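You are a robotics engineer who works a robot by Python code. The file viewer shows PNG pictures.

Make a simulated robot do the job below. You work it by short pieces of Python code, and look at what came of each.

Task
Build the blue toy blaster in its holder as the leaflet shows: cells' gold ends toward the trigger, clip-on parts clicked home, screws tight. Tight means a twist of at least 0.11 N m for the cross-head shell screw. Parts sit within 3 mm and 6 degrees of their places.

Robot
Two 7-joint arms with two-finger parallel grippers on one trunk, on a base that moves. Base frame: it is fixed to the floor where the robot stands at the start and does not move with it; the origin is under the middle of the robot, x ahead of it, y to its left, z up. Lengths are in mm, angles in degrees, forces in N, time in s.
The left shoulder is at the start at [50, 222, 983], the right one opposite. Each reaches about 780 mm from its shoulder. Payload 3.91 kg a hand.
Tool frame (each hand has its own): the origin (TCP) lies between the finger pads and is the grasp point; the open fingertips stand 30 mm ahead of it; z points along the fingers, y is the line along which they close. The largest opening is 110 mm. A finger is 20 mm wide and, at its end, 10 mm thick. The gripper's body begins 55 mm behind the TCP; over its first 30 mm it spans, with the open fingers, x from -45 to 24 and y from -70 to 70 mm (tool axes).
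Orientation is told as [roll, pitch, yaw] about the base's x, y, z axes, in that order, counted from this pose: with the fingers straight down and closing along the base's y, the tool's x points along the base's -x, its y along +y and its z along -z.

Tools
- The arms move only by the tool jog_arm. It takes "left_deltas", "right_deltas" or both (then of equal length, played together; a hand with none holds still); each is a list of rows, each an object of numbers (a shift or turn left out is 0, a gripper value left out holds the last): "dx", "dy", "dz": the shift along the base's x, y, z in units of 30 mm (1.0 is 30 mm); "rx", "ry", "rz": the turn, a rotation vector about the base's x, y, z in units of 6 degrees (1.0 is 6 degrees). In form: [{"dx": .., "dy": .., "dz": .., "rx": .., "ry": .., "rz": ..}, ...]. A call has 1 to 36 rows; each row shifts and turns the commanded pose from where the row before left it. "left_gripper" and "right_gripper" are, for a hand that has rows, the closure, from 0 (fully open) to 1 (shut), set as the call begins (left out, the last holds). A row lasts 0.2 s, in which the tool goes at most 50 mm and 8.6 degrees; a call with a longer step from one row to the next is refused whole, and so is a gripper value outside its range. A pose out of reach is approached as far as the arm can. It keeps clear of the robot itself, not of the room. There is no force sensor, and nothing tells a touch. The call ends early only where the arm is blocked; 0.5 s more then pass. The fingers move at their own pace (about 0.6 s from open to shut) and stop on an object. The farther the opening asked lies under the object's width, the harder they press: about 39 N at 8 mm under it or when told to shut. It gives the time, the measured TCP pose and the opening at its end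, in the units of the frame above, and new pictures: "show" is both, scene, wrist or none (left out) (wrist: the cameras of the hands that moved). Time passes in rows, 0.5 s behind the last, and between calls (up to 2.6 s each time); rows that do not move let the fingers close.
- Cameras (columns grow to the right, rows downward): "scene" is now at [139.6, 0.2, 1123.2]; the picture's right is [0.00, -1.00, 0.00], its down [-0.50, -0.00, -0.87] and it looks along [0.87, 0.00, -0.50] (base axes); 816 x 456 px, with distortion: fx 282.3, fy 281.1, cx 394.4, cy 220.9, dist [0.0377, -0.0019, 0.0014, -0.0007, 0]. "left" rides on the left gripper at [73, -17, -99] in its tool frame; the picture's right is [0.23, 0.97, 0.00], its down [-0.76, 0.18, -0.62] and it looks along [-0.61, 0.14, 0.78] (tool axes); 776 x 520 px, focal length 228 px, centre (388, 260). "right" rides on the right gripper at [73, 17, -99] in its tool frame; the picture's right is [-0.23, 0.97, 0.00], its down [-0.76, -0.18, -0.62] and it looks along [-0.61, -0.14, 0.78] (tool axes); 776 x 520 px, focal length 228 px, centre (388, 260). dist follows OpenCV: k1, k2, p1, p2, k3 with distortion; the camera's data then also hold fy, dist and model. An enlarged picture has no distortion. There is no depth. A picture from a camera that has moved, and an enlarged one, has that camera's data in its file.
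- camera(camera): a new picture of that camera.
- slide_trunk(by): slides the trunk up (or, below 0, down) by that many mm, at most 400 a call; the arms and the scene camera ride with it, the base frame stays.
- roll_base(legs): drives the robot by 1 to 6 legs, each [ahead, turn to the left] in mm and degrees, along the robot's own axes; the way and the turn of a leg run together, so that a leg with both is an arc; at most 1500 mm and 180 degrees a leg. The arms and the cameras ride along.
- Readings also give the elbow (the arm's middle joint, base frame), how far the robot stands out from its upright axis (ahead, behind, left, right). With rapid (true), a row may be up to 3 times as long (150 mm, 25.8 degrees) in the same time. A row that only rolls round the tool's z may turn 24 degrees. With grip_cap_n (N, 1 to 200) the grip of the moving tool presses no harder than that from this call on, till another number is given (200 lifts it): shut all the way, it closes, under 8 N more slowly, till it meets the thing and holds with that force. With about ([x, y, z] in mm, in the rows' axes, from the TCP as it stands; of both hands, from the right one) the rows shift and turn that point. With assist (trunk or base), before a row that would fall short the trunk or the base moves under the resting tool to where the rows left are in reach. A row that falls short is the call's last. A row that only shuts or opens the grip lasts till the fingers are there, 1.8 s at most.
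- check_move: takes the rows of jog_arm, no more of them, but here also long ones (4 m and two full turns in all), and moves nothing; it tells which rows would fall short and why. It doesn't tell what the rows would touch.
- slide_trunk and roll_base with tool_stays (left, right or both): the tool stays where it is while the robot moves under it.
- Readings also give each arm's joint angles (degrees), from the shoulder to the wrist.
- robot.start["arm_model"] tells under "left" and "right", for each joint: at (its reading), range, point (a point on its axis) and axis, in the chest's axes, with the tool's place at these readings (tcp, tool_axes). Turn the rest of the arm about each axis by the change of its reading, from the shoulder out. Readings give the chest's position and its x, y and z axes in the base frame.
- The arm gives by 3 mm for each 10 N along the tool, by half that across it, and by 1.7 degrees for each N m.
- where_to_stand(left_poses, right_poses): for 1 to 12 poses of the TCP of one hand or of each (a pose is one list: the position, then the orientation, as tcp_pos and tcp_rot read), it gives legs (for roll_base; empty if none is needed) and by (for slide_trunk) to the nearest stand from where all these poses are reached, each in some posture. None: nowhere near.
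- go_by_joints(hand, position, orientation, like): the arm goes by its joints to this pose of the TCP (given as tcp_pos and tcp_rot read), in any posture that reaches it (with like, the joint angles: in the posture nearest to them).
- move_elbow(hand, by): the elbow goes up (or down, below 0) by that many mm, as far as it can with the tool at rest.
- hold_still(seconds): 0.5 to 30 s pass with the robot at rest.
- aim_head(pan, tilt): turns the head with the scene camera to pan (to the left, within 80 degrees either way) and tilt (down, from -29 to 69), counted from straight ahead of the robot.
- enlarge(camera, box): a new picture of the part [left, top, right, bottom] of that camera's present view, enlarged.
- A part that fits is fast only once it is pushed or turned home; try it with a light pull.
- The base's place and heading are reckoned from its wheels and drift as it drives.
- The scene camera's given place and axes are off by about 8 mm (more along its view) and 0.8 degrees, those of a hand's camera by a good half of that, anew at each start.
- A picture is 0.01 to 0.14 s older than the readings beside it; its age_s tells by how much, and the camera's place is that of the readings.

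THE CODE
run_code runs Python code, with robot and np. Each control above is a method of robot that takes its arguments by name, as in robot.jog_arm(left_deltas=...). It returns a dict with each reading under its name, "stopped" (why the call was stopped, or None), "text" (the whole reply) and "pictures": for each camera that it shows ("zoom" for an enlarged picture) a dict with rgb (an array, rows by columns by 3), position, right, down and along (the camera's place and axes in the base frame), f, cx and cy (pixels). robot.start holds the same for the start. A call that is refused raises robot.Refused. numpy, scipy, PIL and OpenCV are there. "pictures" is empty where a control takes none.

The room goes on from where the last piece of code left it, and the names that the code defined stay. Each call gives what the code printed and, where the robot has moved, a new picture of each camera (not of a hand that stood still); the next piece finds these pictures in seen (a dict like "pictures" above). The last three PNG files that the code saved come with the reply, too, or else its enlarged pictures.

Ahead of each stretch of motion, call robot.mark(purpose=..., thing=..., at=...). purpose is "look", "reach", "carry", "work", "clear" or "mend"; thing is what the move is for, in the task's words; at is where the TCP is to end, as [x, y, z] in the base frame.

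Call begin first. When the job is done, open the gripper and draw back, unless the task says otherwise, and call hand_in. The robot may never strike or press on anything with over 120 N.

Request:
begin()

```text
The code runs in /workdir/runs/start0.
t: 0.0
left_tcp_pos: [385.8, 120.5, 1141.2]
left_tcp_rot: [0.0, 0.1, 0.1]
left_width: 110.1
left_joint angles: [140.1, 23.9, -96.7, 73.3, -48.1, 115.2, -123.6]
left_elbow: [233.3, 323.2, 1197.0]
right_tcp_pos: [363.6, -255.9, 1080.3]
right_tcp_rot: [0.0, 0.0, 0.0]
right_width: 110.0
right_joint angles: [-15.7, 138.8, 43.4, 94.6, -41.1, 100.3, -144.7]
right_elbow: [126.9, -407.7, 1199.0]
trunk travel left (down, up): [-225.0, 257.0]
robot x, y, heading: [0.6, 1.4, -0.1]
stands out: [432.0, 293.0, 391.0, 483.0]
chest position: [0.2, 0.1, 982.6]
chest axes: [[1.0, 0.0, 0.0], [0.0, 1.0, 0.0], [0.0, 0.0, 1.0]]
head pan, tilt: [0.1, 29.8]
at 0 s; pictures: scene, right, left
```

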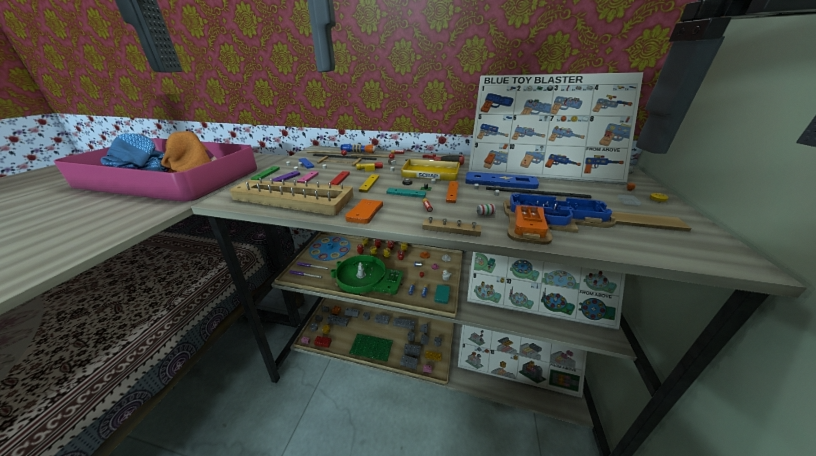

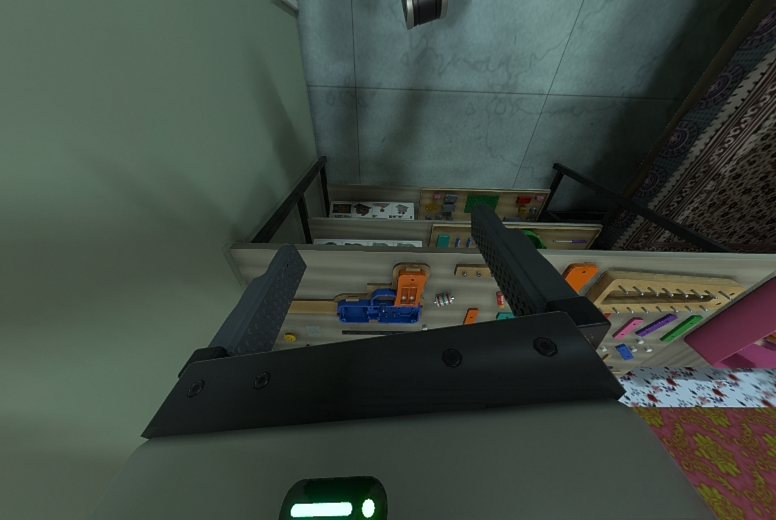

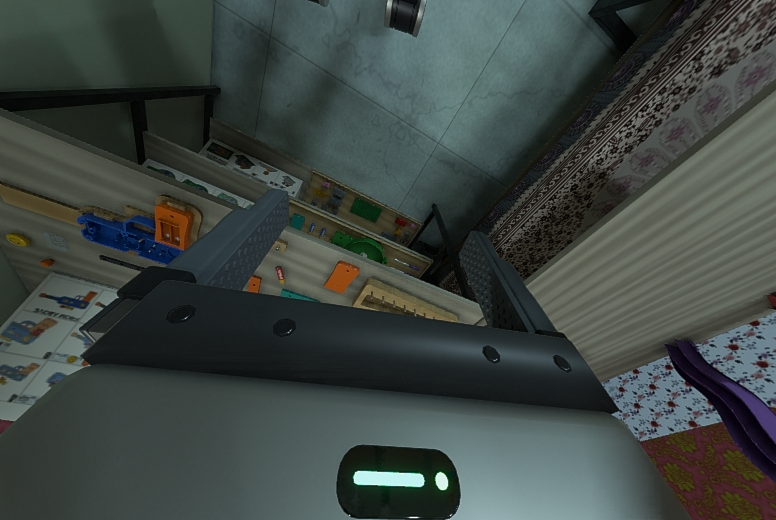

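```python
import json
print({k:(v if k not in('pictures',) else list(v)) for k,v in robot.start.items()})
from PIL import Image
def save(rgb,name,scale=1):
    im=Image.fromarray(np.asarray(rgb).astype(np.uint8))
    if scale!=1: im=im.resize((int(im.width*scale),int(im.height*scale)),Image.LANCZOS)
    im.save(name)
r=robot.enlarge(camera='scene',box=[465,65,650,185])
z=r['pictures']['zoom']; print({k:v for k,v in z.items() if k!='rgb'}, z['rgb'].shape)
```

```text
{'stopped': None, 'text': 't: 0.0\nleft_tcp_pos: [385.8, 120.5, 1141.2]\nleft_tcp_rot: [0.0, 0.1, 0.1]\nleft_width: 110.1\nleft_joint angles: [140.1, 23.9, -96.7, 73.3, -48.1, 115.2, -123.6]\nleft_elbow: [233.3, 323.2, 1197.0]\nright_tcp_pos: [363.6, -255.9, 1080.3]\nright_tcp_rot: [0.0, 0.0, 0.0]\nright_width: 110.0\nright_joint angles: [-15.7, 138.8, 43.4, 94.6, -41.1, 100.3, -144.7]\nright_elbow: [126.9, -407.7, 1199.0]\ntrunk travel left (down, up): [-225.0, 257.0]\nrobot x, y, heading: [0.6, 1.4, -0.1]\nstands out: [432.0, 293.0, 391.0, 483.0]\nchest position: [0.2, 0.1, 982.6]\nchest axes: [[1.0, 0.0, 0.0], [0.0, 1.0, 0.0], [0.0, 0.0, 1.0]]\nhead pan, tilt: [0.1, 29.8]', 't': 0.0, 'left_tcp_pos': [385.8, 120.5, 1141.2], 'left_tcp_rot': [0.0, 0.1, 0.1], 'left_width': 110.1, 'left_joint angles': [140.1, 23.9, -96.7, 73.3, -48.1, 115.2, -123.6], 'left_elbow': [233.3, 323.2, 1197.0], 'right_tcp_pos': [363.6, -255.9, 1080.3], 'right_tcp_rot': [0.0, 0.0, 0.0], 'right_width': 110.0, 'right_joint angles': [-15.7, 138.8, 43.4, 94.6, -41.1, 100.3, -144.7], 'right_elbow': [126.9, -407.7, 1199.0], 'trunk travel left (down, up)': [-225.0, 257.0], 'robot x, y, heading': [0.6, 1.4, -0.1], 'stands out': [432.0, 293.0, 391.0, 483.0], 'chest position': [0.2, 0.1, 982.6], 'chest axes': [[1.0, 0.0, 0.0], [0.0, 1.0, 0.0],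 [0.0, 0.0, 1.0]], 'head pan, tilt': [0.1, 29.8], 'pictures': ['scene', 'right', 'left'], 'arm_model': {'left': {'at': [140.1, 23.92, -96.72, 73.28, -48.09, 115.16, -123.59], 'range': [[-66.0, 170.0], [-23.0, 147.0], [-147.0, 147.0], [2.0, 144.0], [-164.0, 164.0], [-115.0, 115.0], [-172.0, 172.0]], 'point': [[50.0, 157.8, 0.0], [50.0, 222.2, 0.0], [102.3, 258.4, 62.6], [231.5, 324.7, 213.4], [286.9, 268.4, 264.7], [385.3, 120.9, 348.1], [385.3, 120.9, 293.1]], 'axis': [[0.0, -1.0, 0.0], [-0.7672, 0.0, 0.6414], [-0.5864, -0.4054, -0.7013], [0.7315, 0.1069, -0.6734], [-0.502, 0.7528, -0.4258], [0.832, 0.5548, 0.0], [-0.0003, 0.0006, 1.0]], 'slides': [False, False, False, False, False, False, False], 'tcp': [385.3, 120.8, 158.1], 'tool_axes': [[-1.0, -0.0018, -0.0003], [-0.0018, 1.0, -0.0006], [0.0003, -0.0006, -1.0]]}, 'right': {'at': [-15.74, 138.84, 43.4, 94.61, -41.11, 100.28, -144.7], 'range': [[-66.0, 170.0], [-23.0, 147.0], [-147.0, 147.0], [2.0, 144.0], [-164.0, 164.0], [-115.0, 115.0], [-172.0, 172.0]], 'point': [[50.0, -157.8, 0.0], [50.0, -222.2, 0.0], [68.2, -281.0, 64.7], [127.2, -407.8, 220.4], [206.6, -367.7, 251.7], [363.9, -256.3, 286.8], [363.9, -256.3, 231.8]], 'axis': [[0.0, -1.0, 0.0], [-0.9625, 0.0, 0.2713], [0.2043, -0.6582, 0.7246], [-0.5315, 0.547, 0.6467], [0.8029, 0.5685, 0.1791], [-0.5778, 0.8161, -0.0002], [0.0006, 0.0002, -1.0]], 'slides': [False, False, False, False, False, False, False], 'tcp': [364.0, -256.3, 96.8], 'tool_axes': [[-1.0, 0.0, -0.0006], [0.0, 1.0, 0.0002], [0.0006, 0.0002, -1.0]]}}}
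{'position': array([1.3960e+02, 2.0000e-01, 1.1232e+03]), 'right': array([ 0.002, -1.   ,  0.   ]), 'down': array([-0.4973, -0.001 , -0.8676]), 'along': array([ 0.8676,  0.0017, -0.4973]), 'f': 1068.9, 'cx': -195.8, 'cy': 586.6, 'age_s': 0.045} (453, 816, 3)
at 0 s; pictures: 002_zoom.png
```

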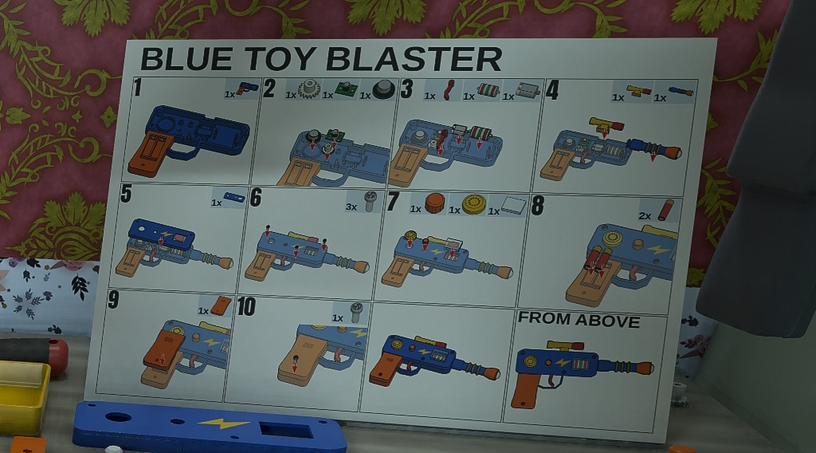

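```python
def zoom(cam,box,name=None,scale=1):
    r=robot.enlarge(camera=cam,box=list(map(float,box)))
    z=r['pictures']['zoom']
    if name: save(z['rgb'],name,scale)
    return z
zoom('scene',[476,80,566,120],'a.png',1.6)
zoom('scene',[556,80,646,120],'b.png',1.6)
zoom('scene',[472,110,562,150],'c.png',1.6)
```

```text
at 0 s; pictures: a.png, b.png, c.png
```

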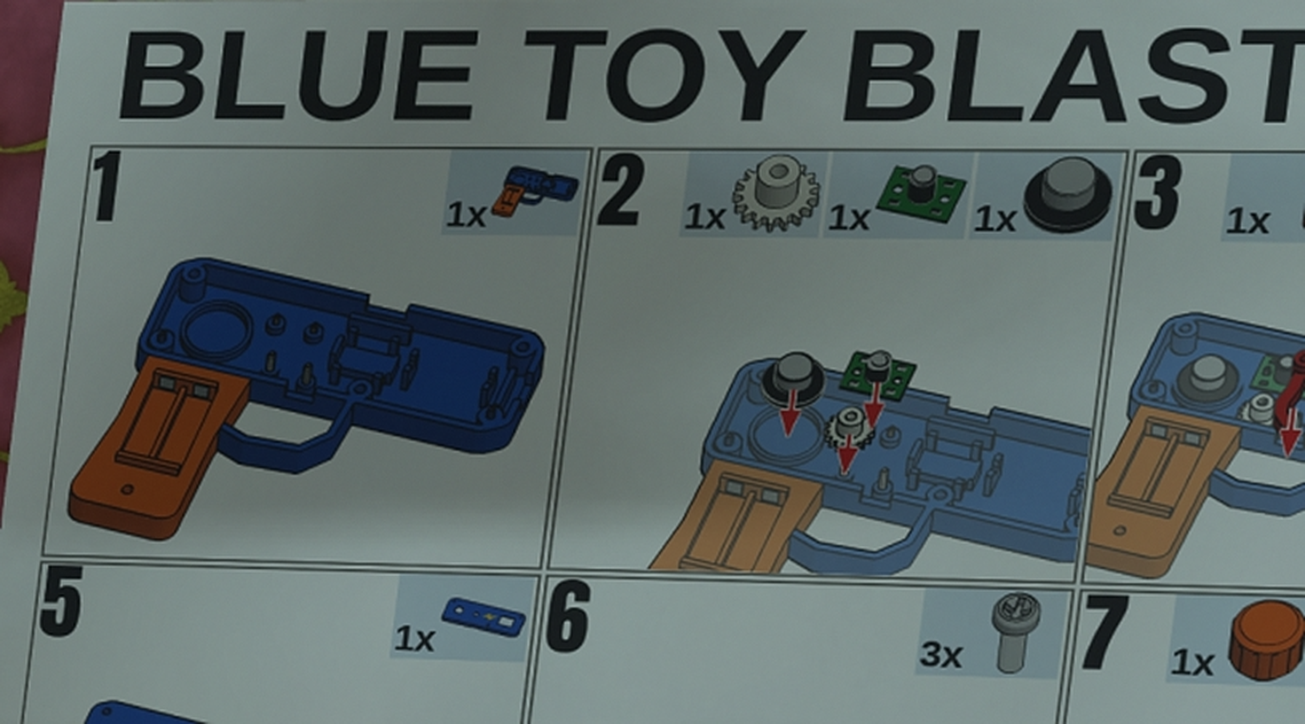

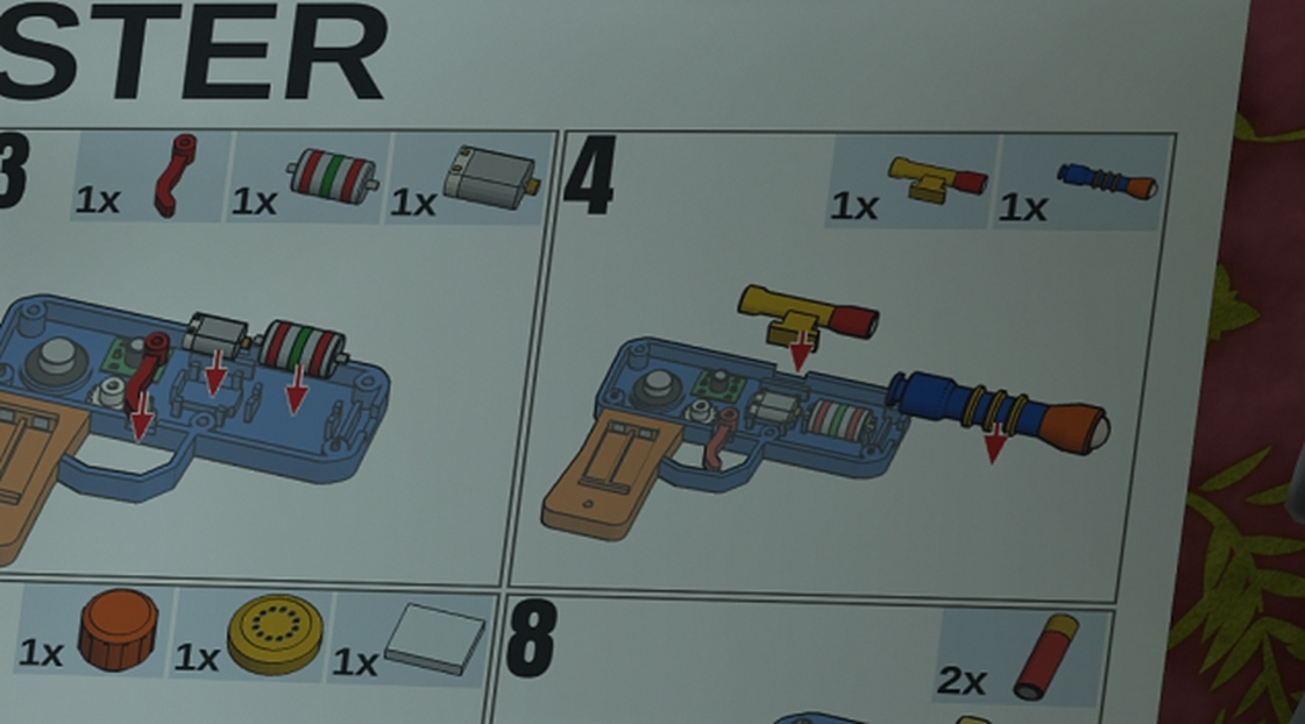

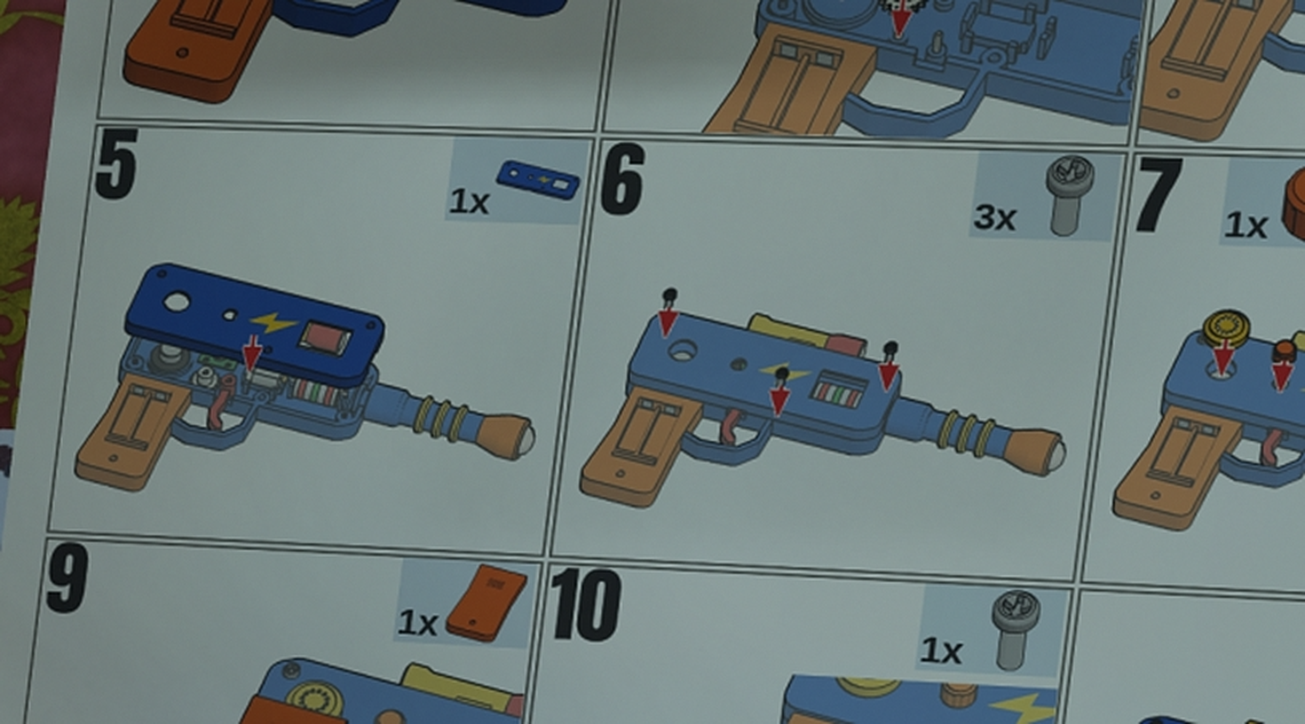

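```python
zoom('scene',[552,110,642,153],'a.png',1.6)
zoom('scene',[468,138,558,178],'b.png',1.6)
zoom('scene',[545,142,635,183],'c.png',1.6)
```

```text
at 0 s; pictures: a.png, b.png, c.png
```

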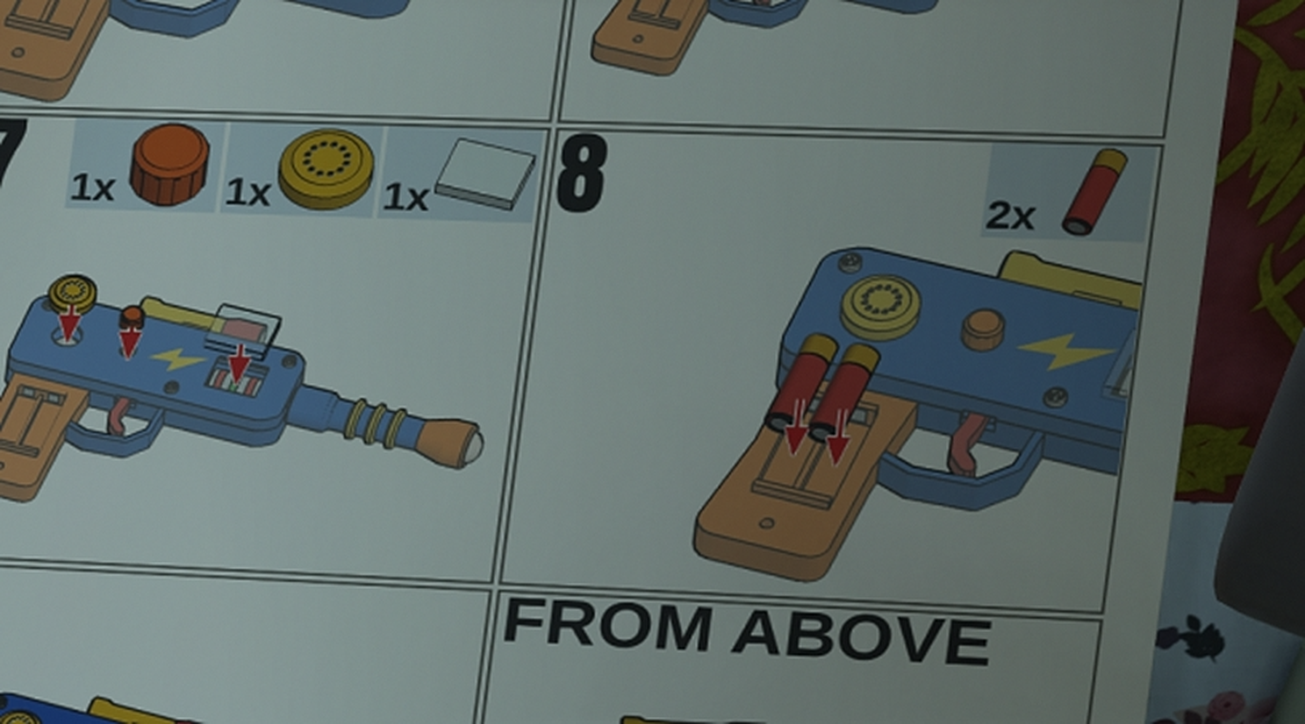

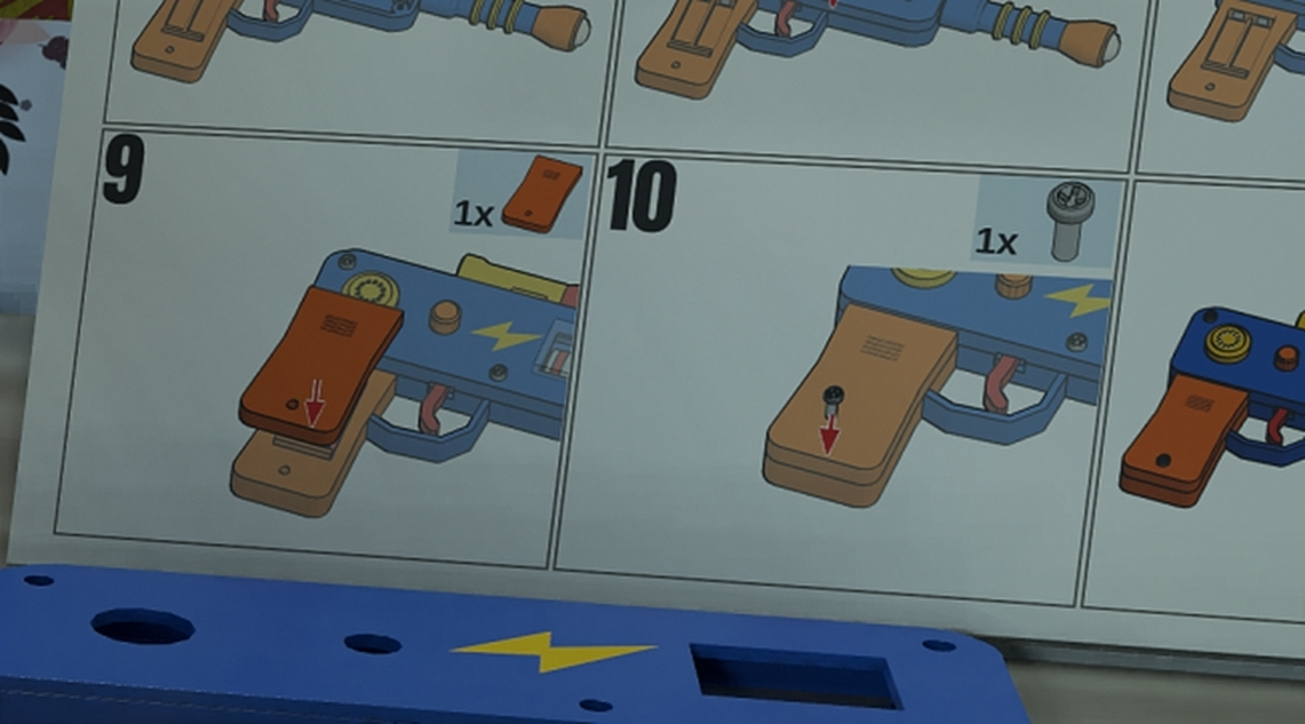

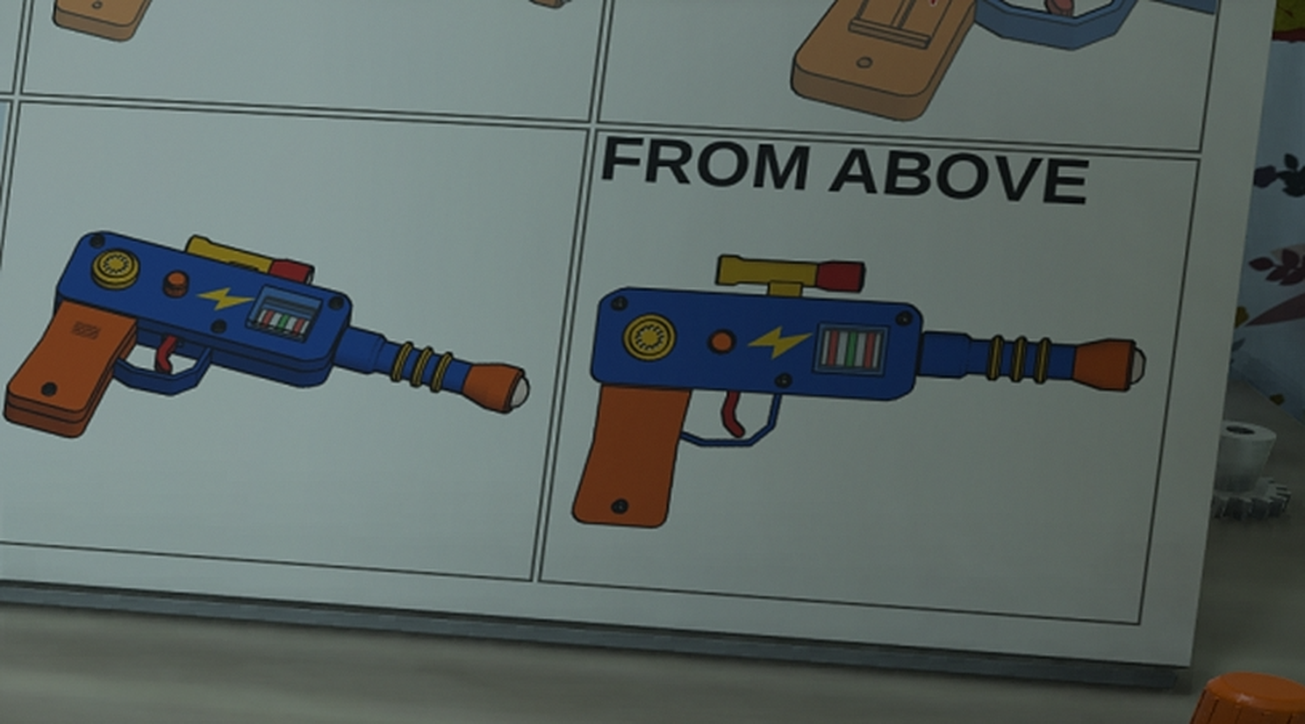

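```python
zoom('scene',[220,130,400,230],'a.png',1.6)
zoom('scene',[370,140,550,245],'b.png',1.6)
zoom('scene',[490,160,700,260],'c.png',1.6)
```

```text
at 0 s; pictures: a.png, b.png, c.png
```

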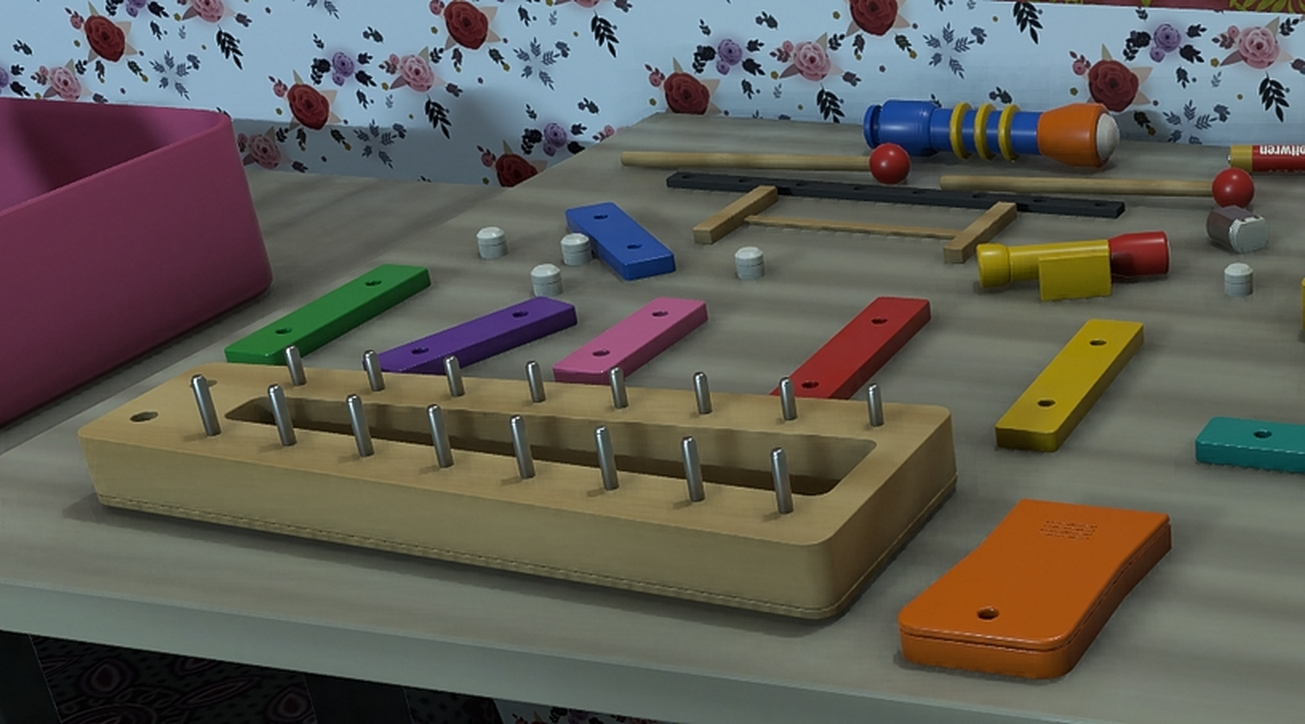

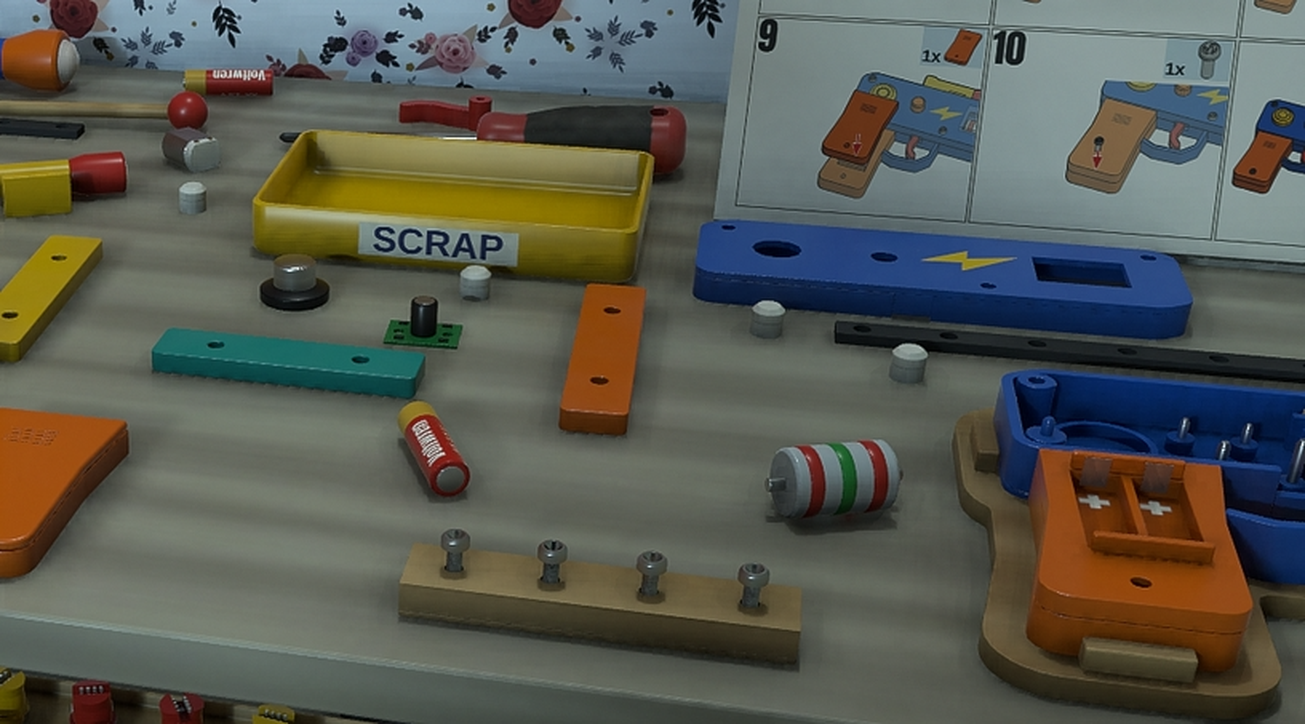

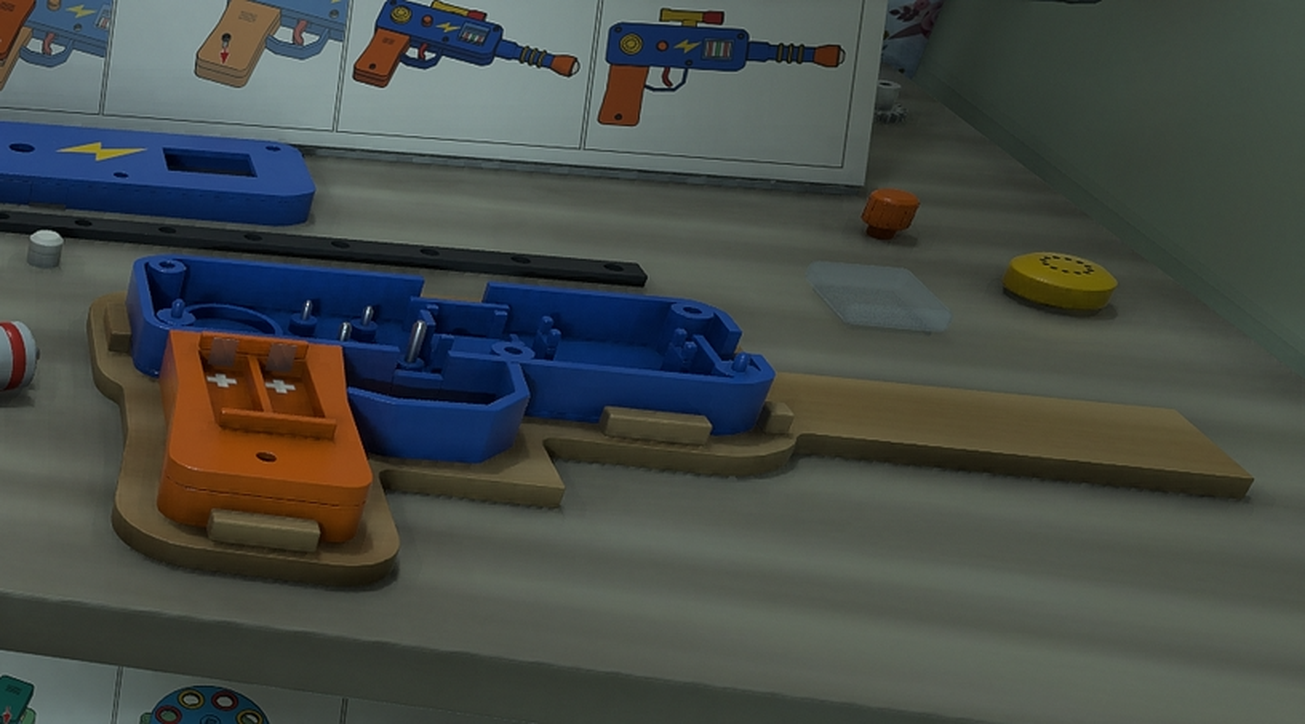

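```python
zoom('scene',[330,135,420,185],'a.png',1.6)
zoom('scene',[395,140,485,190],'b.png',1.6)
zoom('right',[260,250,480,350],'c.png',1.8)
```

```text
at 0 s; pictures: a.png, b.png, c.png
```

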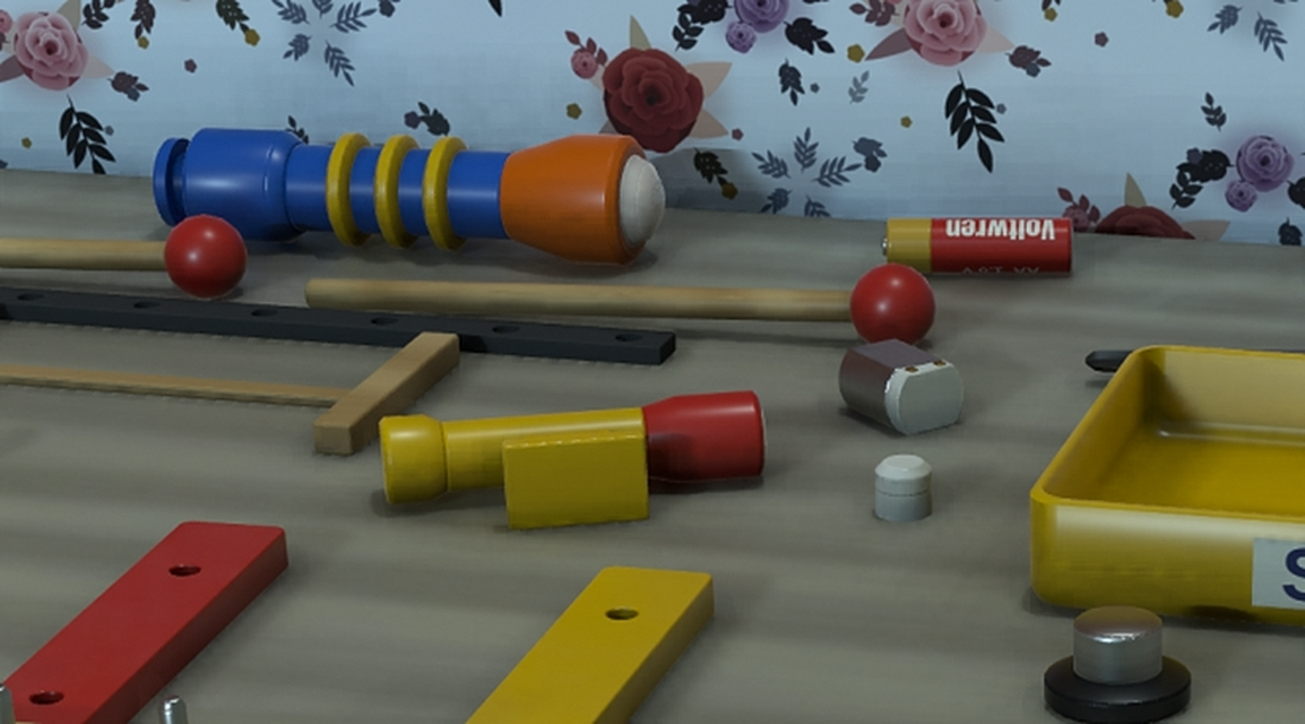

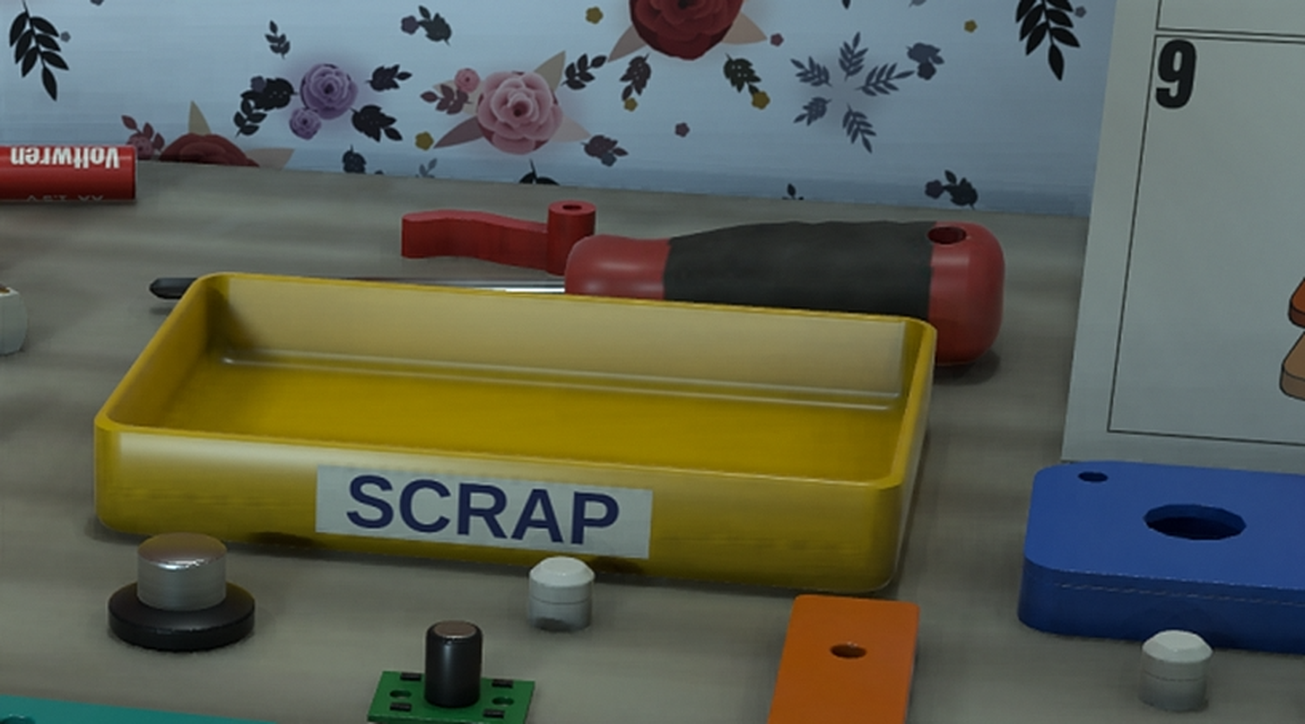

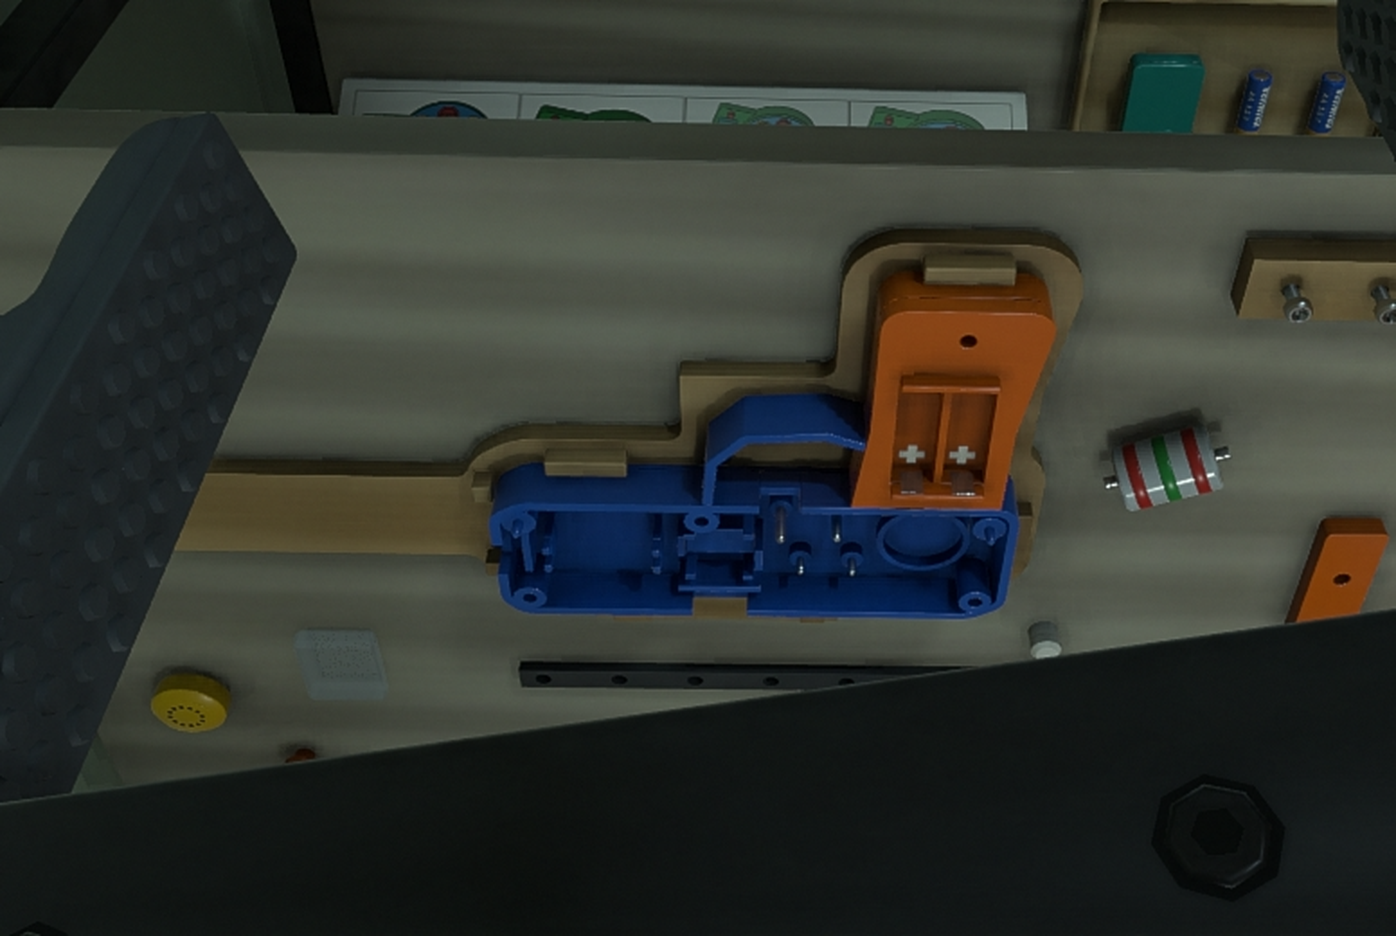

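```python
import time, cv2, pickle
from scipy.spatial.transform import Rotation as Rot
from PIL import ImageDraw
np.set_printoptions(precision=2,suppress=True,linewidth=150)
STATE=dict(robot.start)
R0=np.diag([-1.,1,-1])
def rpy2R(rpy): return Rot.from_euler('xyz',rpy,degrees=True).as_matrix()@R0
def R2rpy(R): return Rot.from_matrix(R@R0.T).as_euler('xyz',degrees=True)
def upd(r):
    for k,v in r.items():
        if k not in('pictures','text','stopped'): STATE[k]=v
    return r
def tcp(h): return np.array(STATE[h+'_tcp_pos'],float), rpy2R(STATE[h+'_tcp_rot'])
PICS={}
def Z(cam,box,key):
    r=robot.enlarge(camera=cam,box=[float(b) for b in box])
    z=dict(r['pictures']['zoom']); z['cam']=cam; z['box']=box
    z['R']=np.array([z['right'],z['down'],z['along']]).T
    u,s,vt=np.linalg.svd(z['R']); z['R']=u@vt
    z['p']=np.array(z['position'],float)
    z['state']={k:v for k,v in STATE.items() if k not in('pictures','text','arm_model')}
    PICS[key]=z
    return z
def show(key,name,scale=1.6,crop=None,grid=50,pts=None,gain=1.0):
    z=PICS[key]; rgb=np.asarray(z['rgb'])
    if gain!=1: rgb=(255*(rgb/255.)**(1/gain)).astype(np.uint8)
    im=Image.fromarray(rgb.astype(np.uint8))
    if crop is None: crop=(0,0,im.width,im.height)
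    im=im.crop(crop); im=im.resize((int(im.width*scale),int(im.height*scale)),Image.BICUBIC)
    d=ImageDraw.Draw(im)
    def tr(u,v): return ((u+0.5-crop[0])*scale-0.5,(v+0.5-crop[1])*scale-0.5)
    if grid:
        for u in range((crop[0]//grid+1)*grid,crop[2],grid):
            x,_=tr(u,0); d.line([(x,0),(x,8)],fill=(255,255,0)); d.text((x+2,8),str(u),fill=(255,255,0))
            for v in range((crop[1]//grid+1)*grid,crop[3],grid):
                _,y=tr(0,v); d.line([(x-2,y),(x+2,y)],fill=(255,255,0)); d.line([(x,y-2),(x,y+2)],fill=(255,255,0))
        for v in range((crop[1]//grid+1)*grid,crop[3],grid):
            _,y=tr(0,v); d.line([(0,y),(8,y)],fill=(255,255,0)); d.text((10,y-4),str(v),fill=(255,255,0))
    if pts is not None:
        for q in pts:
            x,y=tr(q[0],q[1]); d.line([(x-5,y),(x+5,y)],fill=(255,0,255)); d.line([(x,y-5),(x,y+5)],fill=(255,0,255))
            if len(q)>2: d.text((x+4,y+4),str(q[2]),fill=(255,0,255))
    im.save(name)
Z('scene',[410,175,620,250],'s0'); Z('right',[320,255,500,335],'r0'); Z('left',[70,180,300,290],'l0')
for k in('s0','r0','l0'): print(k,PICS[k]['rgb'].shape,PICS[k]['f'],PICS[k]['cx'],PICS[k]['cy'],PICS[k]['p'])
show('s0','a.png',2,grid=0);show('r0','b.png',2,grid=0);show('l0','c.png',2,grid=0)
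print({k:v for k,v in robot.start['pictures']['scene'].items() if k!='rgb'})
print({k:v for k,v in robot.start['pictures']['right'].items() if k!='rgb'})
```

```text
s0 (453, 816, 3) 1121.3 -61.9 259.7 [ 139.6    0.2 1123.2]
r0 (520, 776, 3) 984.4 293.2 109.1 [ 290.8 -238.4 1178.1]
l0 (520, 776, 3) 770.4 1072.9 344.3 [ 312.8  103.7 1239.1]
{'position': array([ 139.6,    0.2, 1123.2]), 'right': array([ 0., -1.,  0.]), 'down': array([-0.5 , -0.  , -0.87]), 'along': array([ 0.87,  0.  , -0.5 ]), 'f': 282.3, 'cx': 394.4, 'cy': 220.9, 'fy': 281.1, 'dist': array([ 0.04, -0.  ,  0.  , -0.  ,  0.  ]), 'model': 'radial', 'age_s': 0.045}
{'position': array([ 290.8, -238.4, 1178.1]), 'right': array([ 0.23,  0.97, -0.  ]), 'down': array([ 0.76, -0.18,  0.62]), 'along': array([ 0.61, -0.14, -0.78]), 'f': 228.3, 'cx': 388.0, 'cy': 260.0, 'age_s': 0.039}
at 0 s; pictures: a.png, b.png, c.png
```

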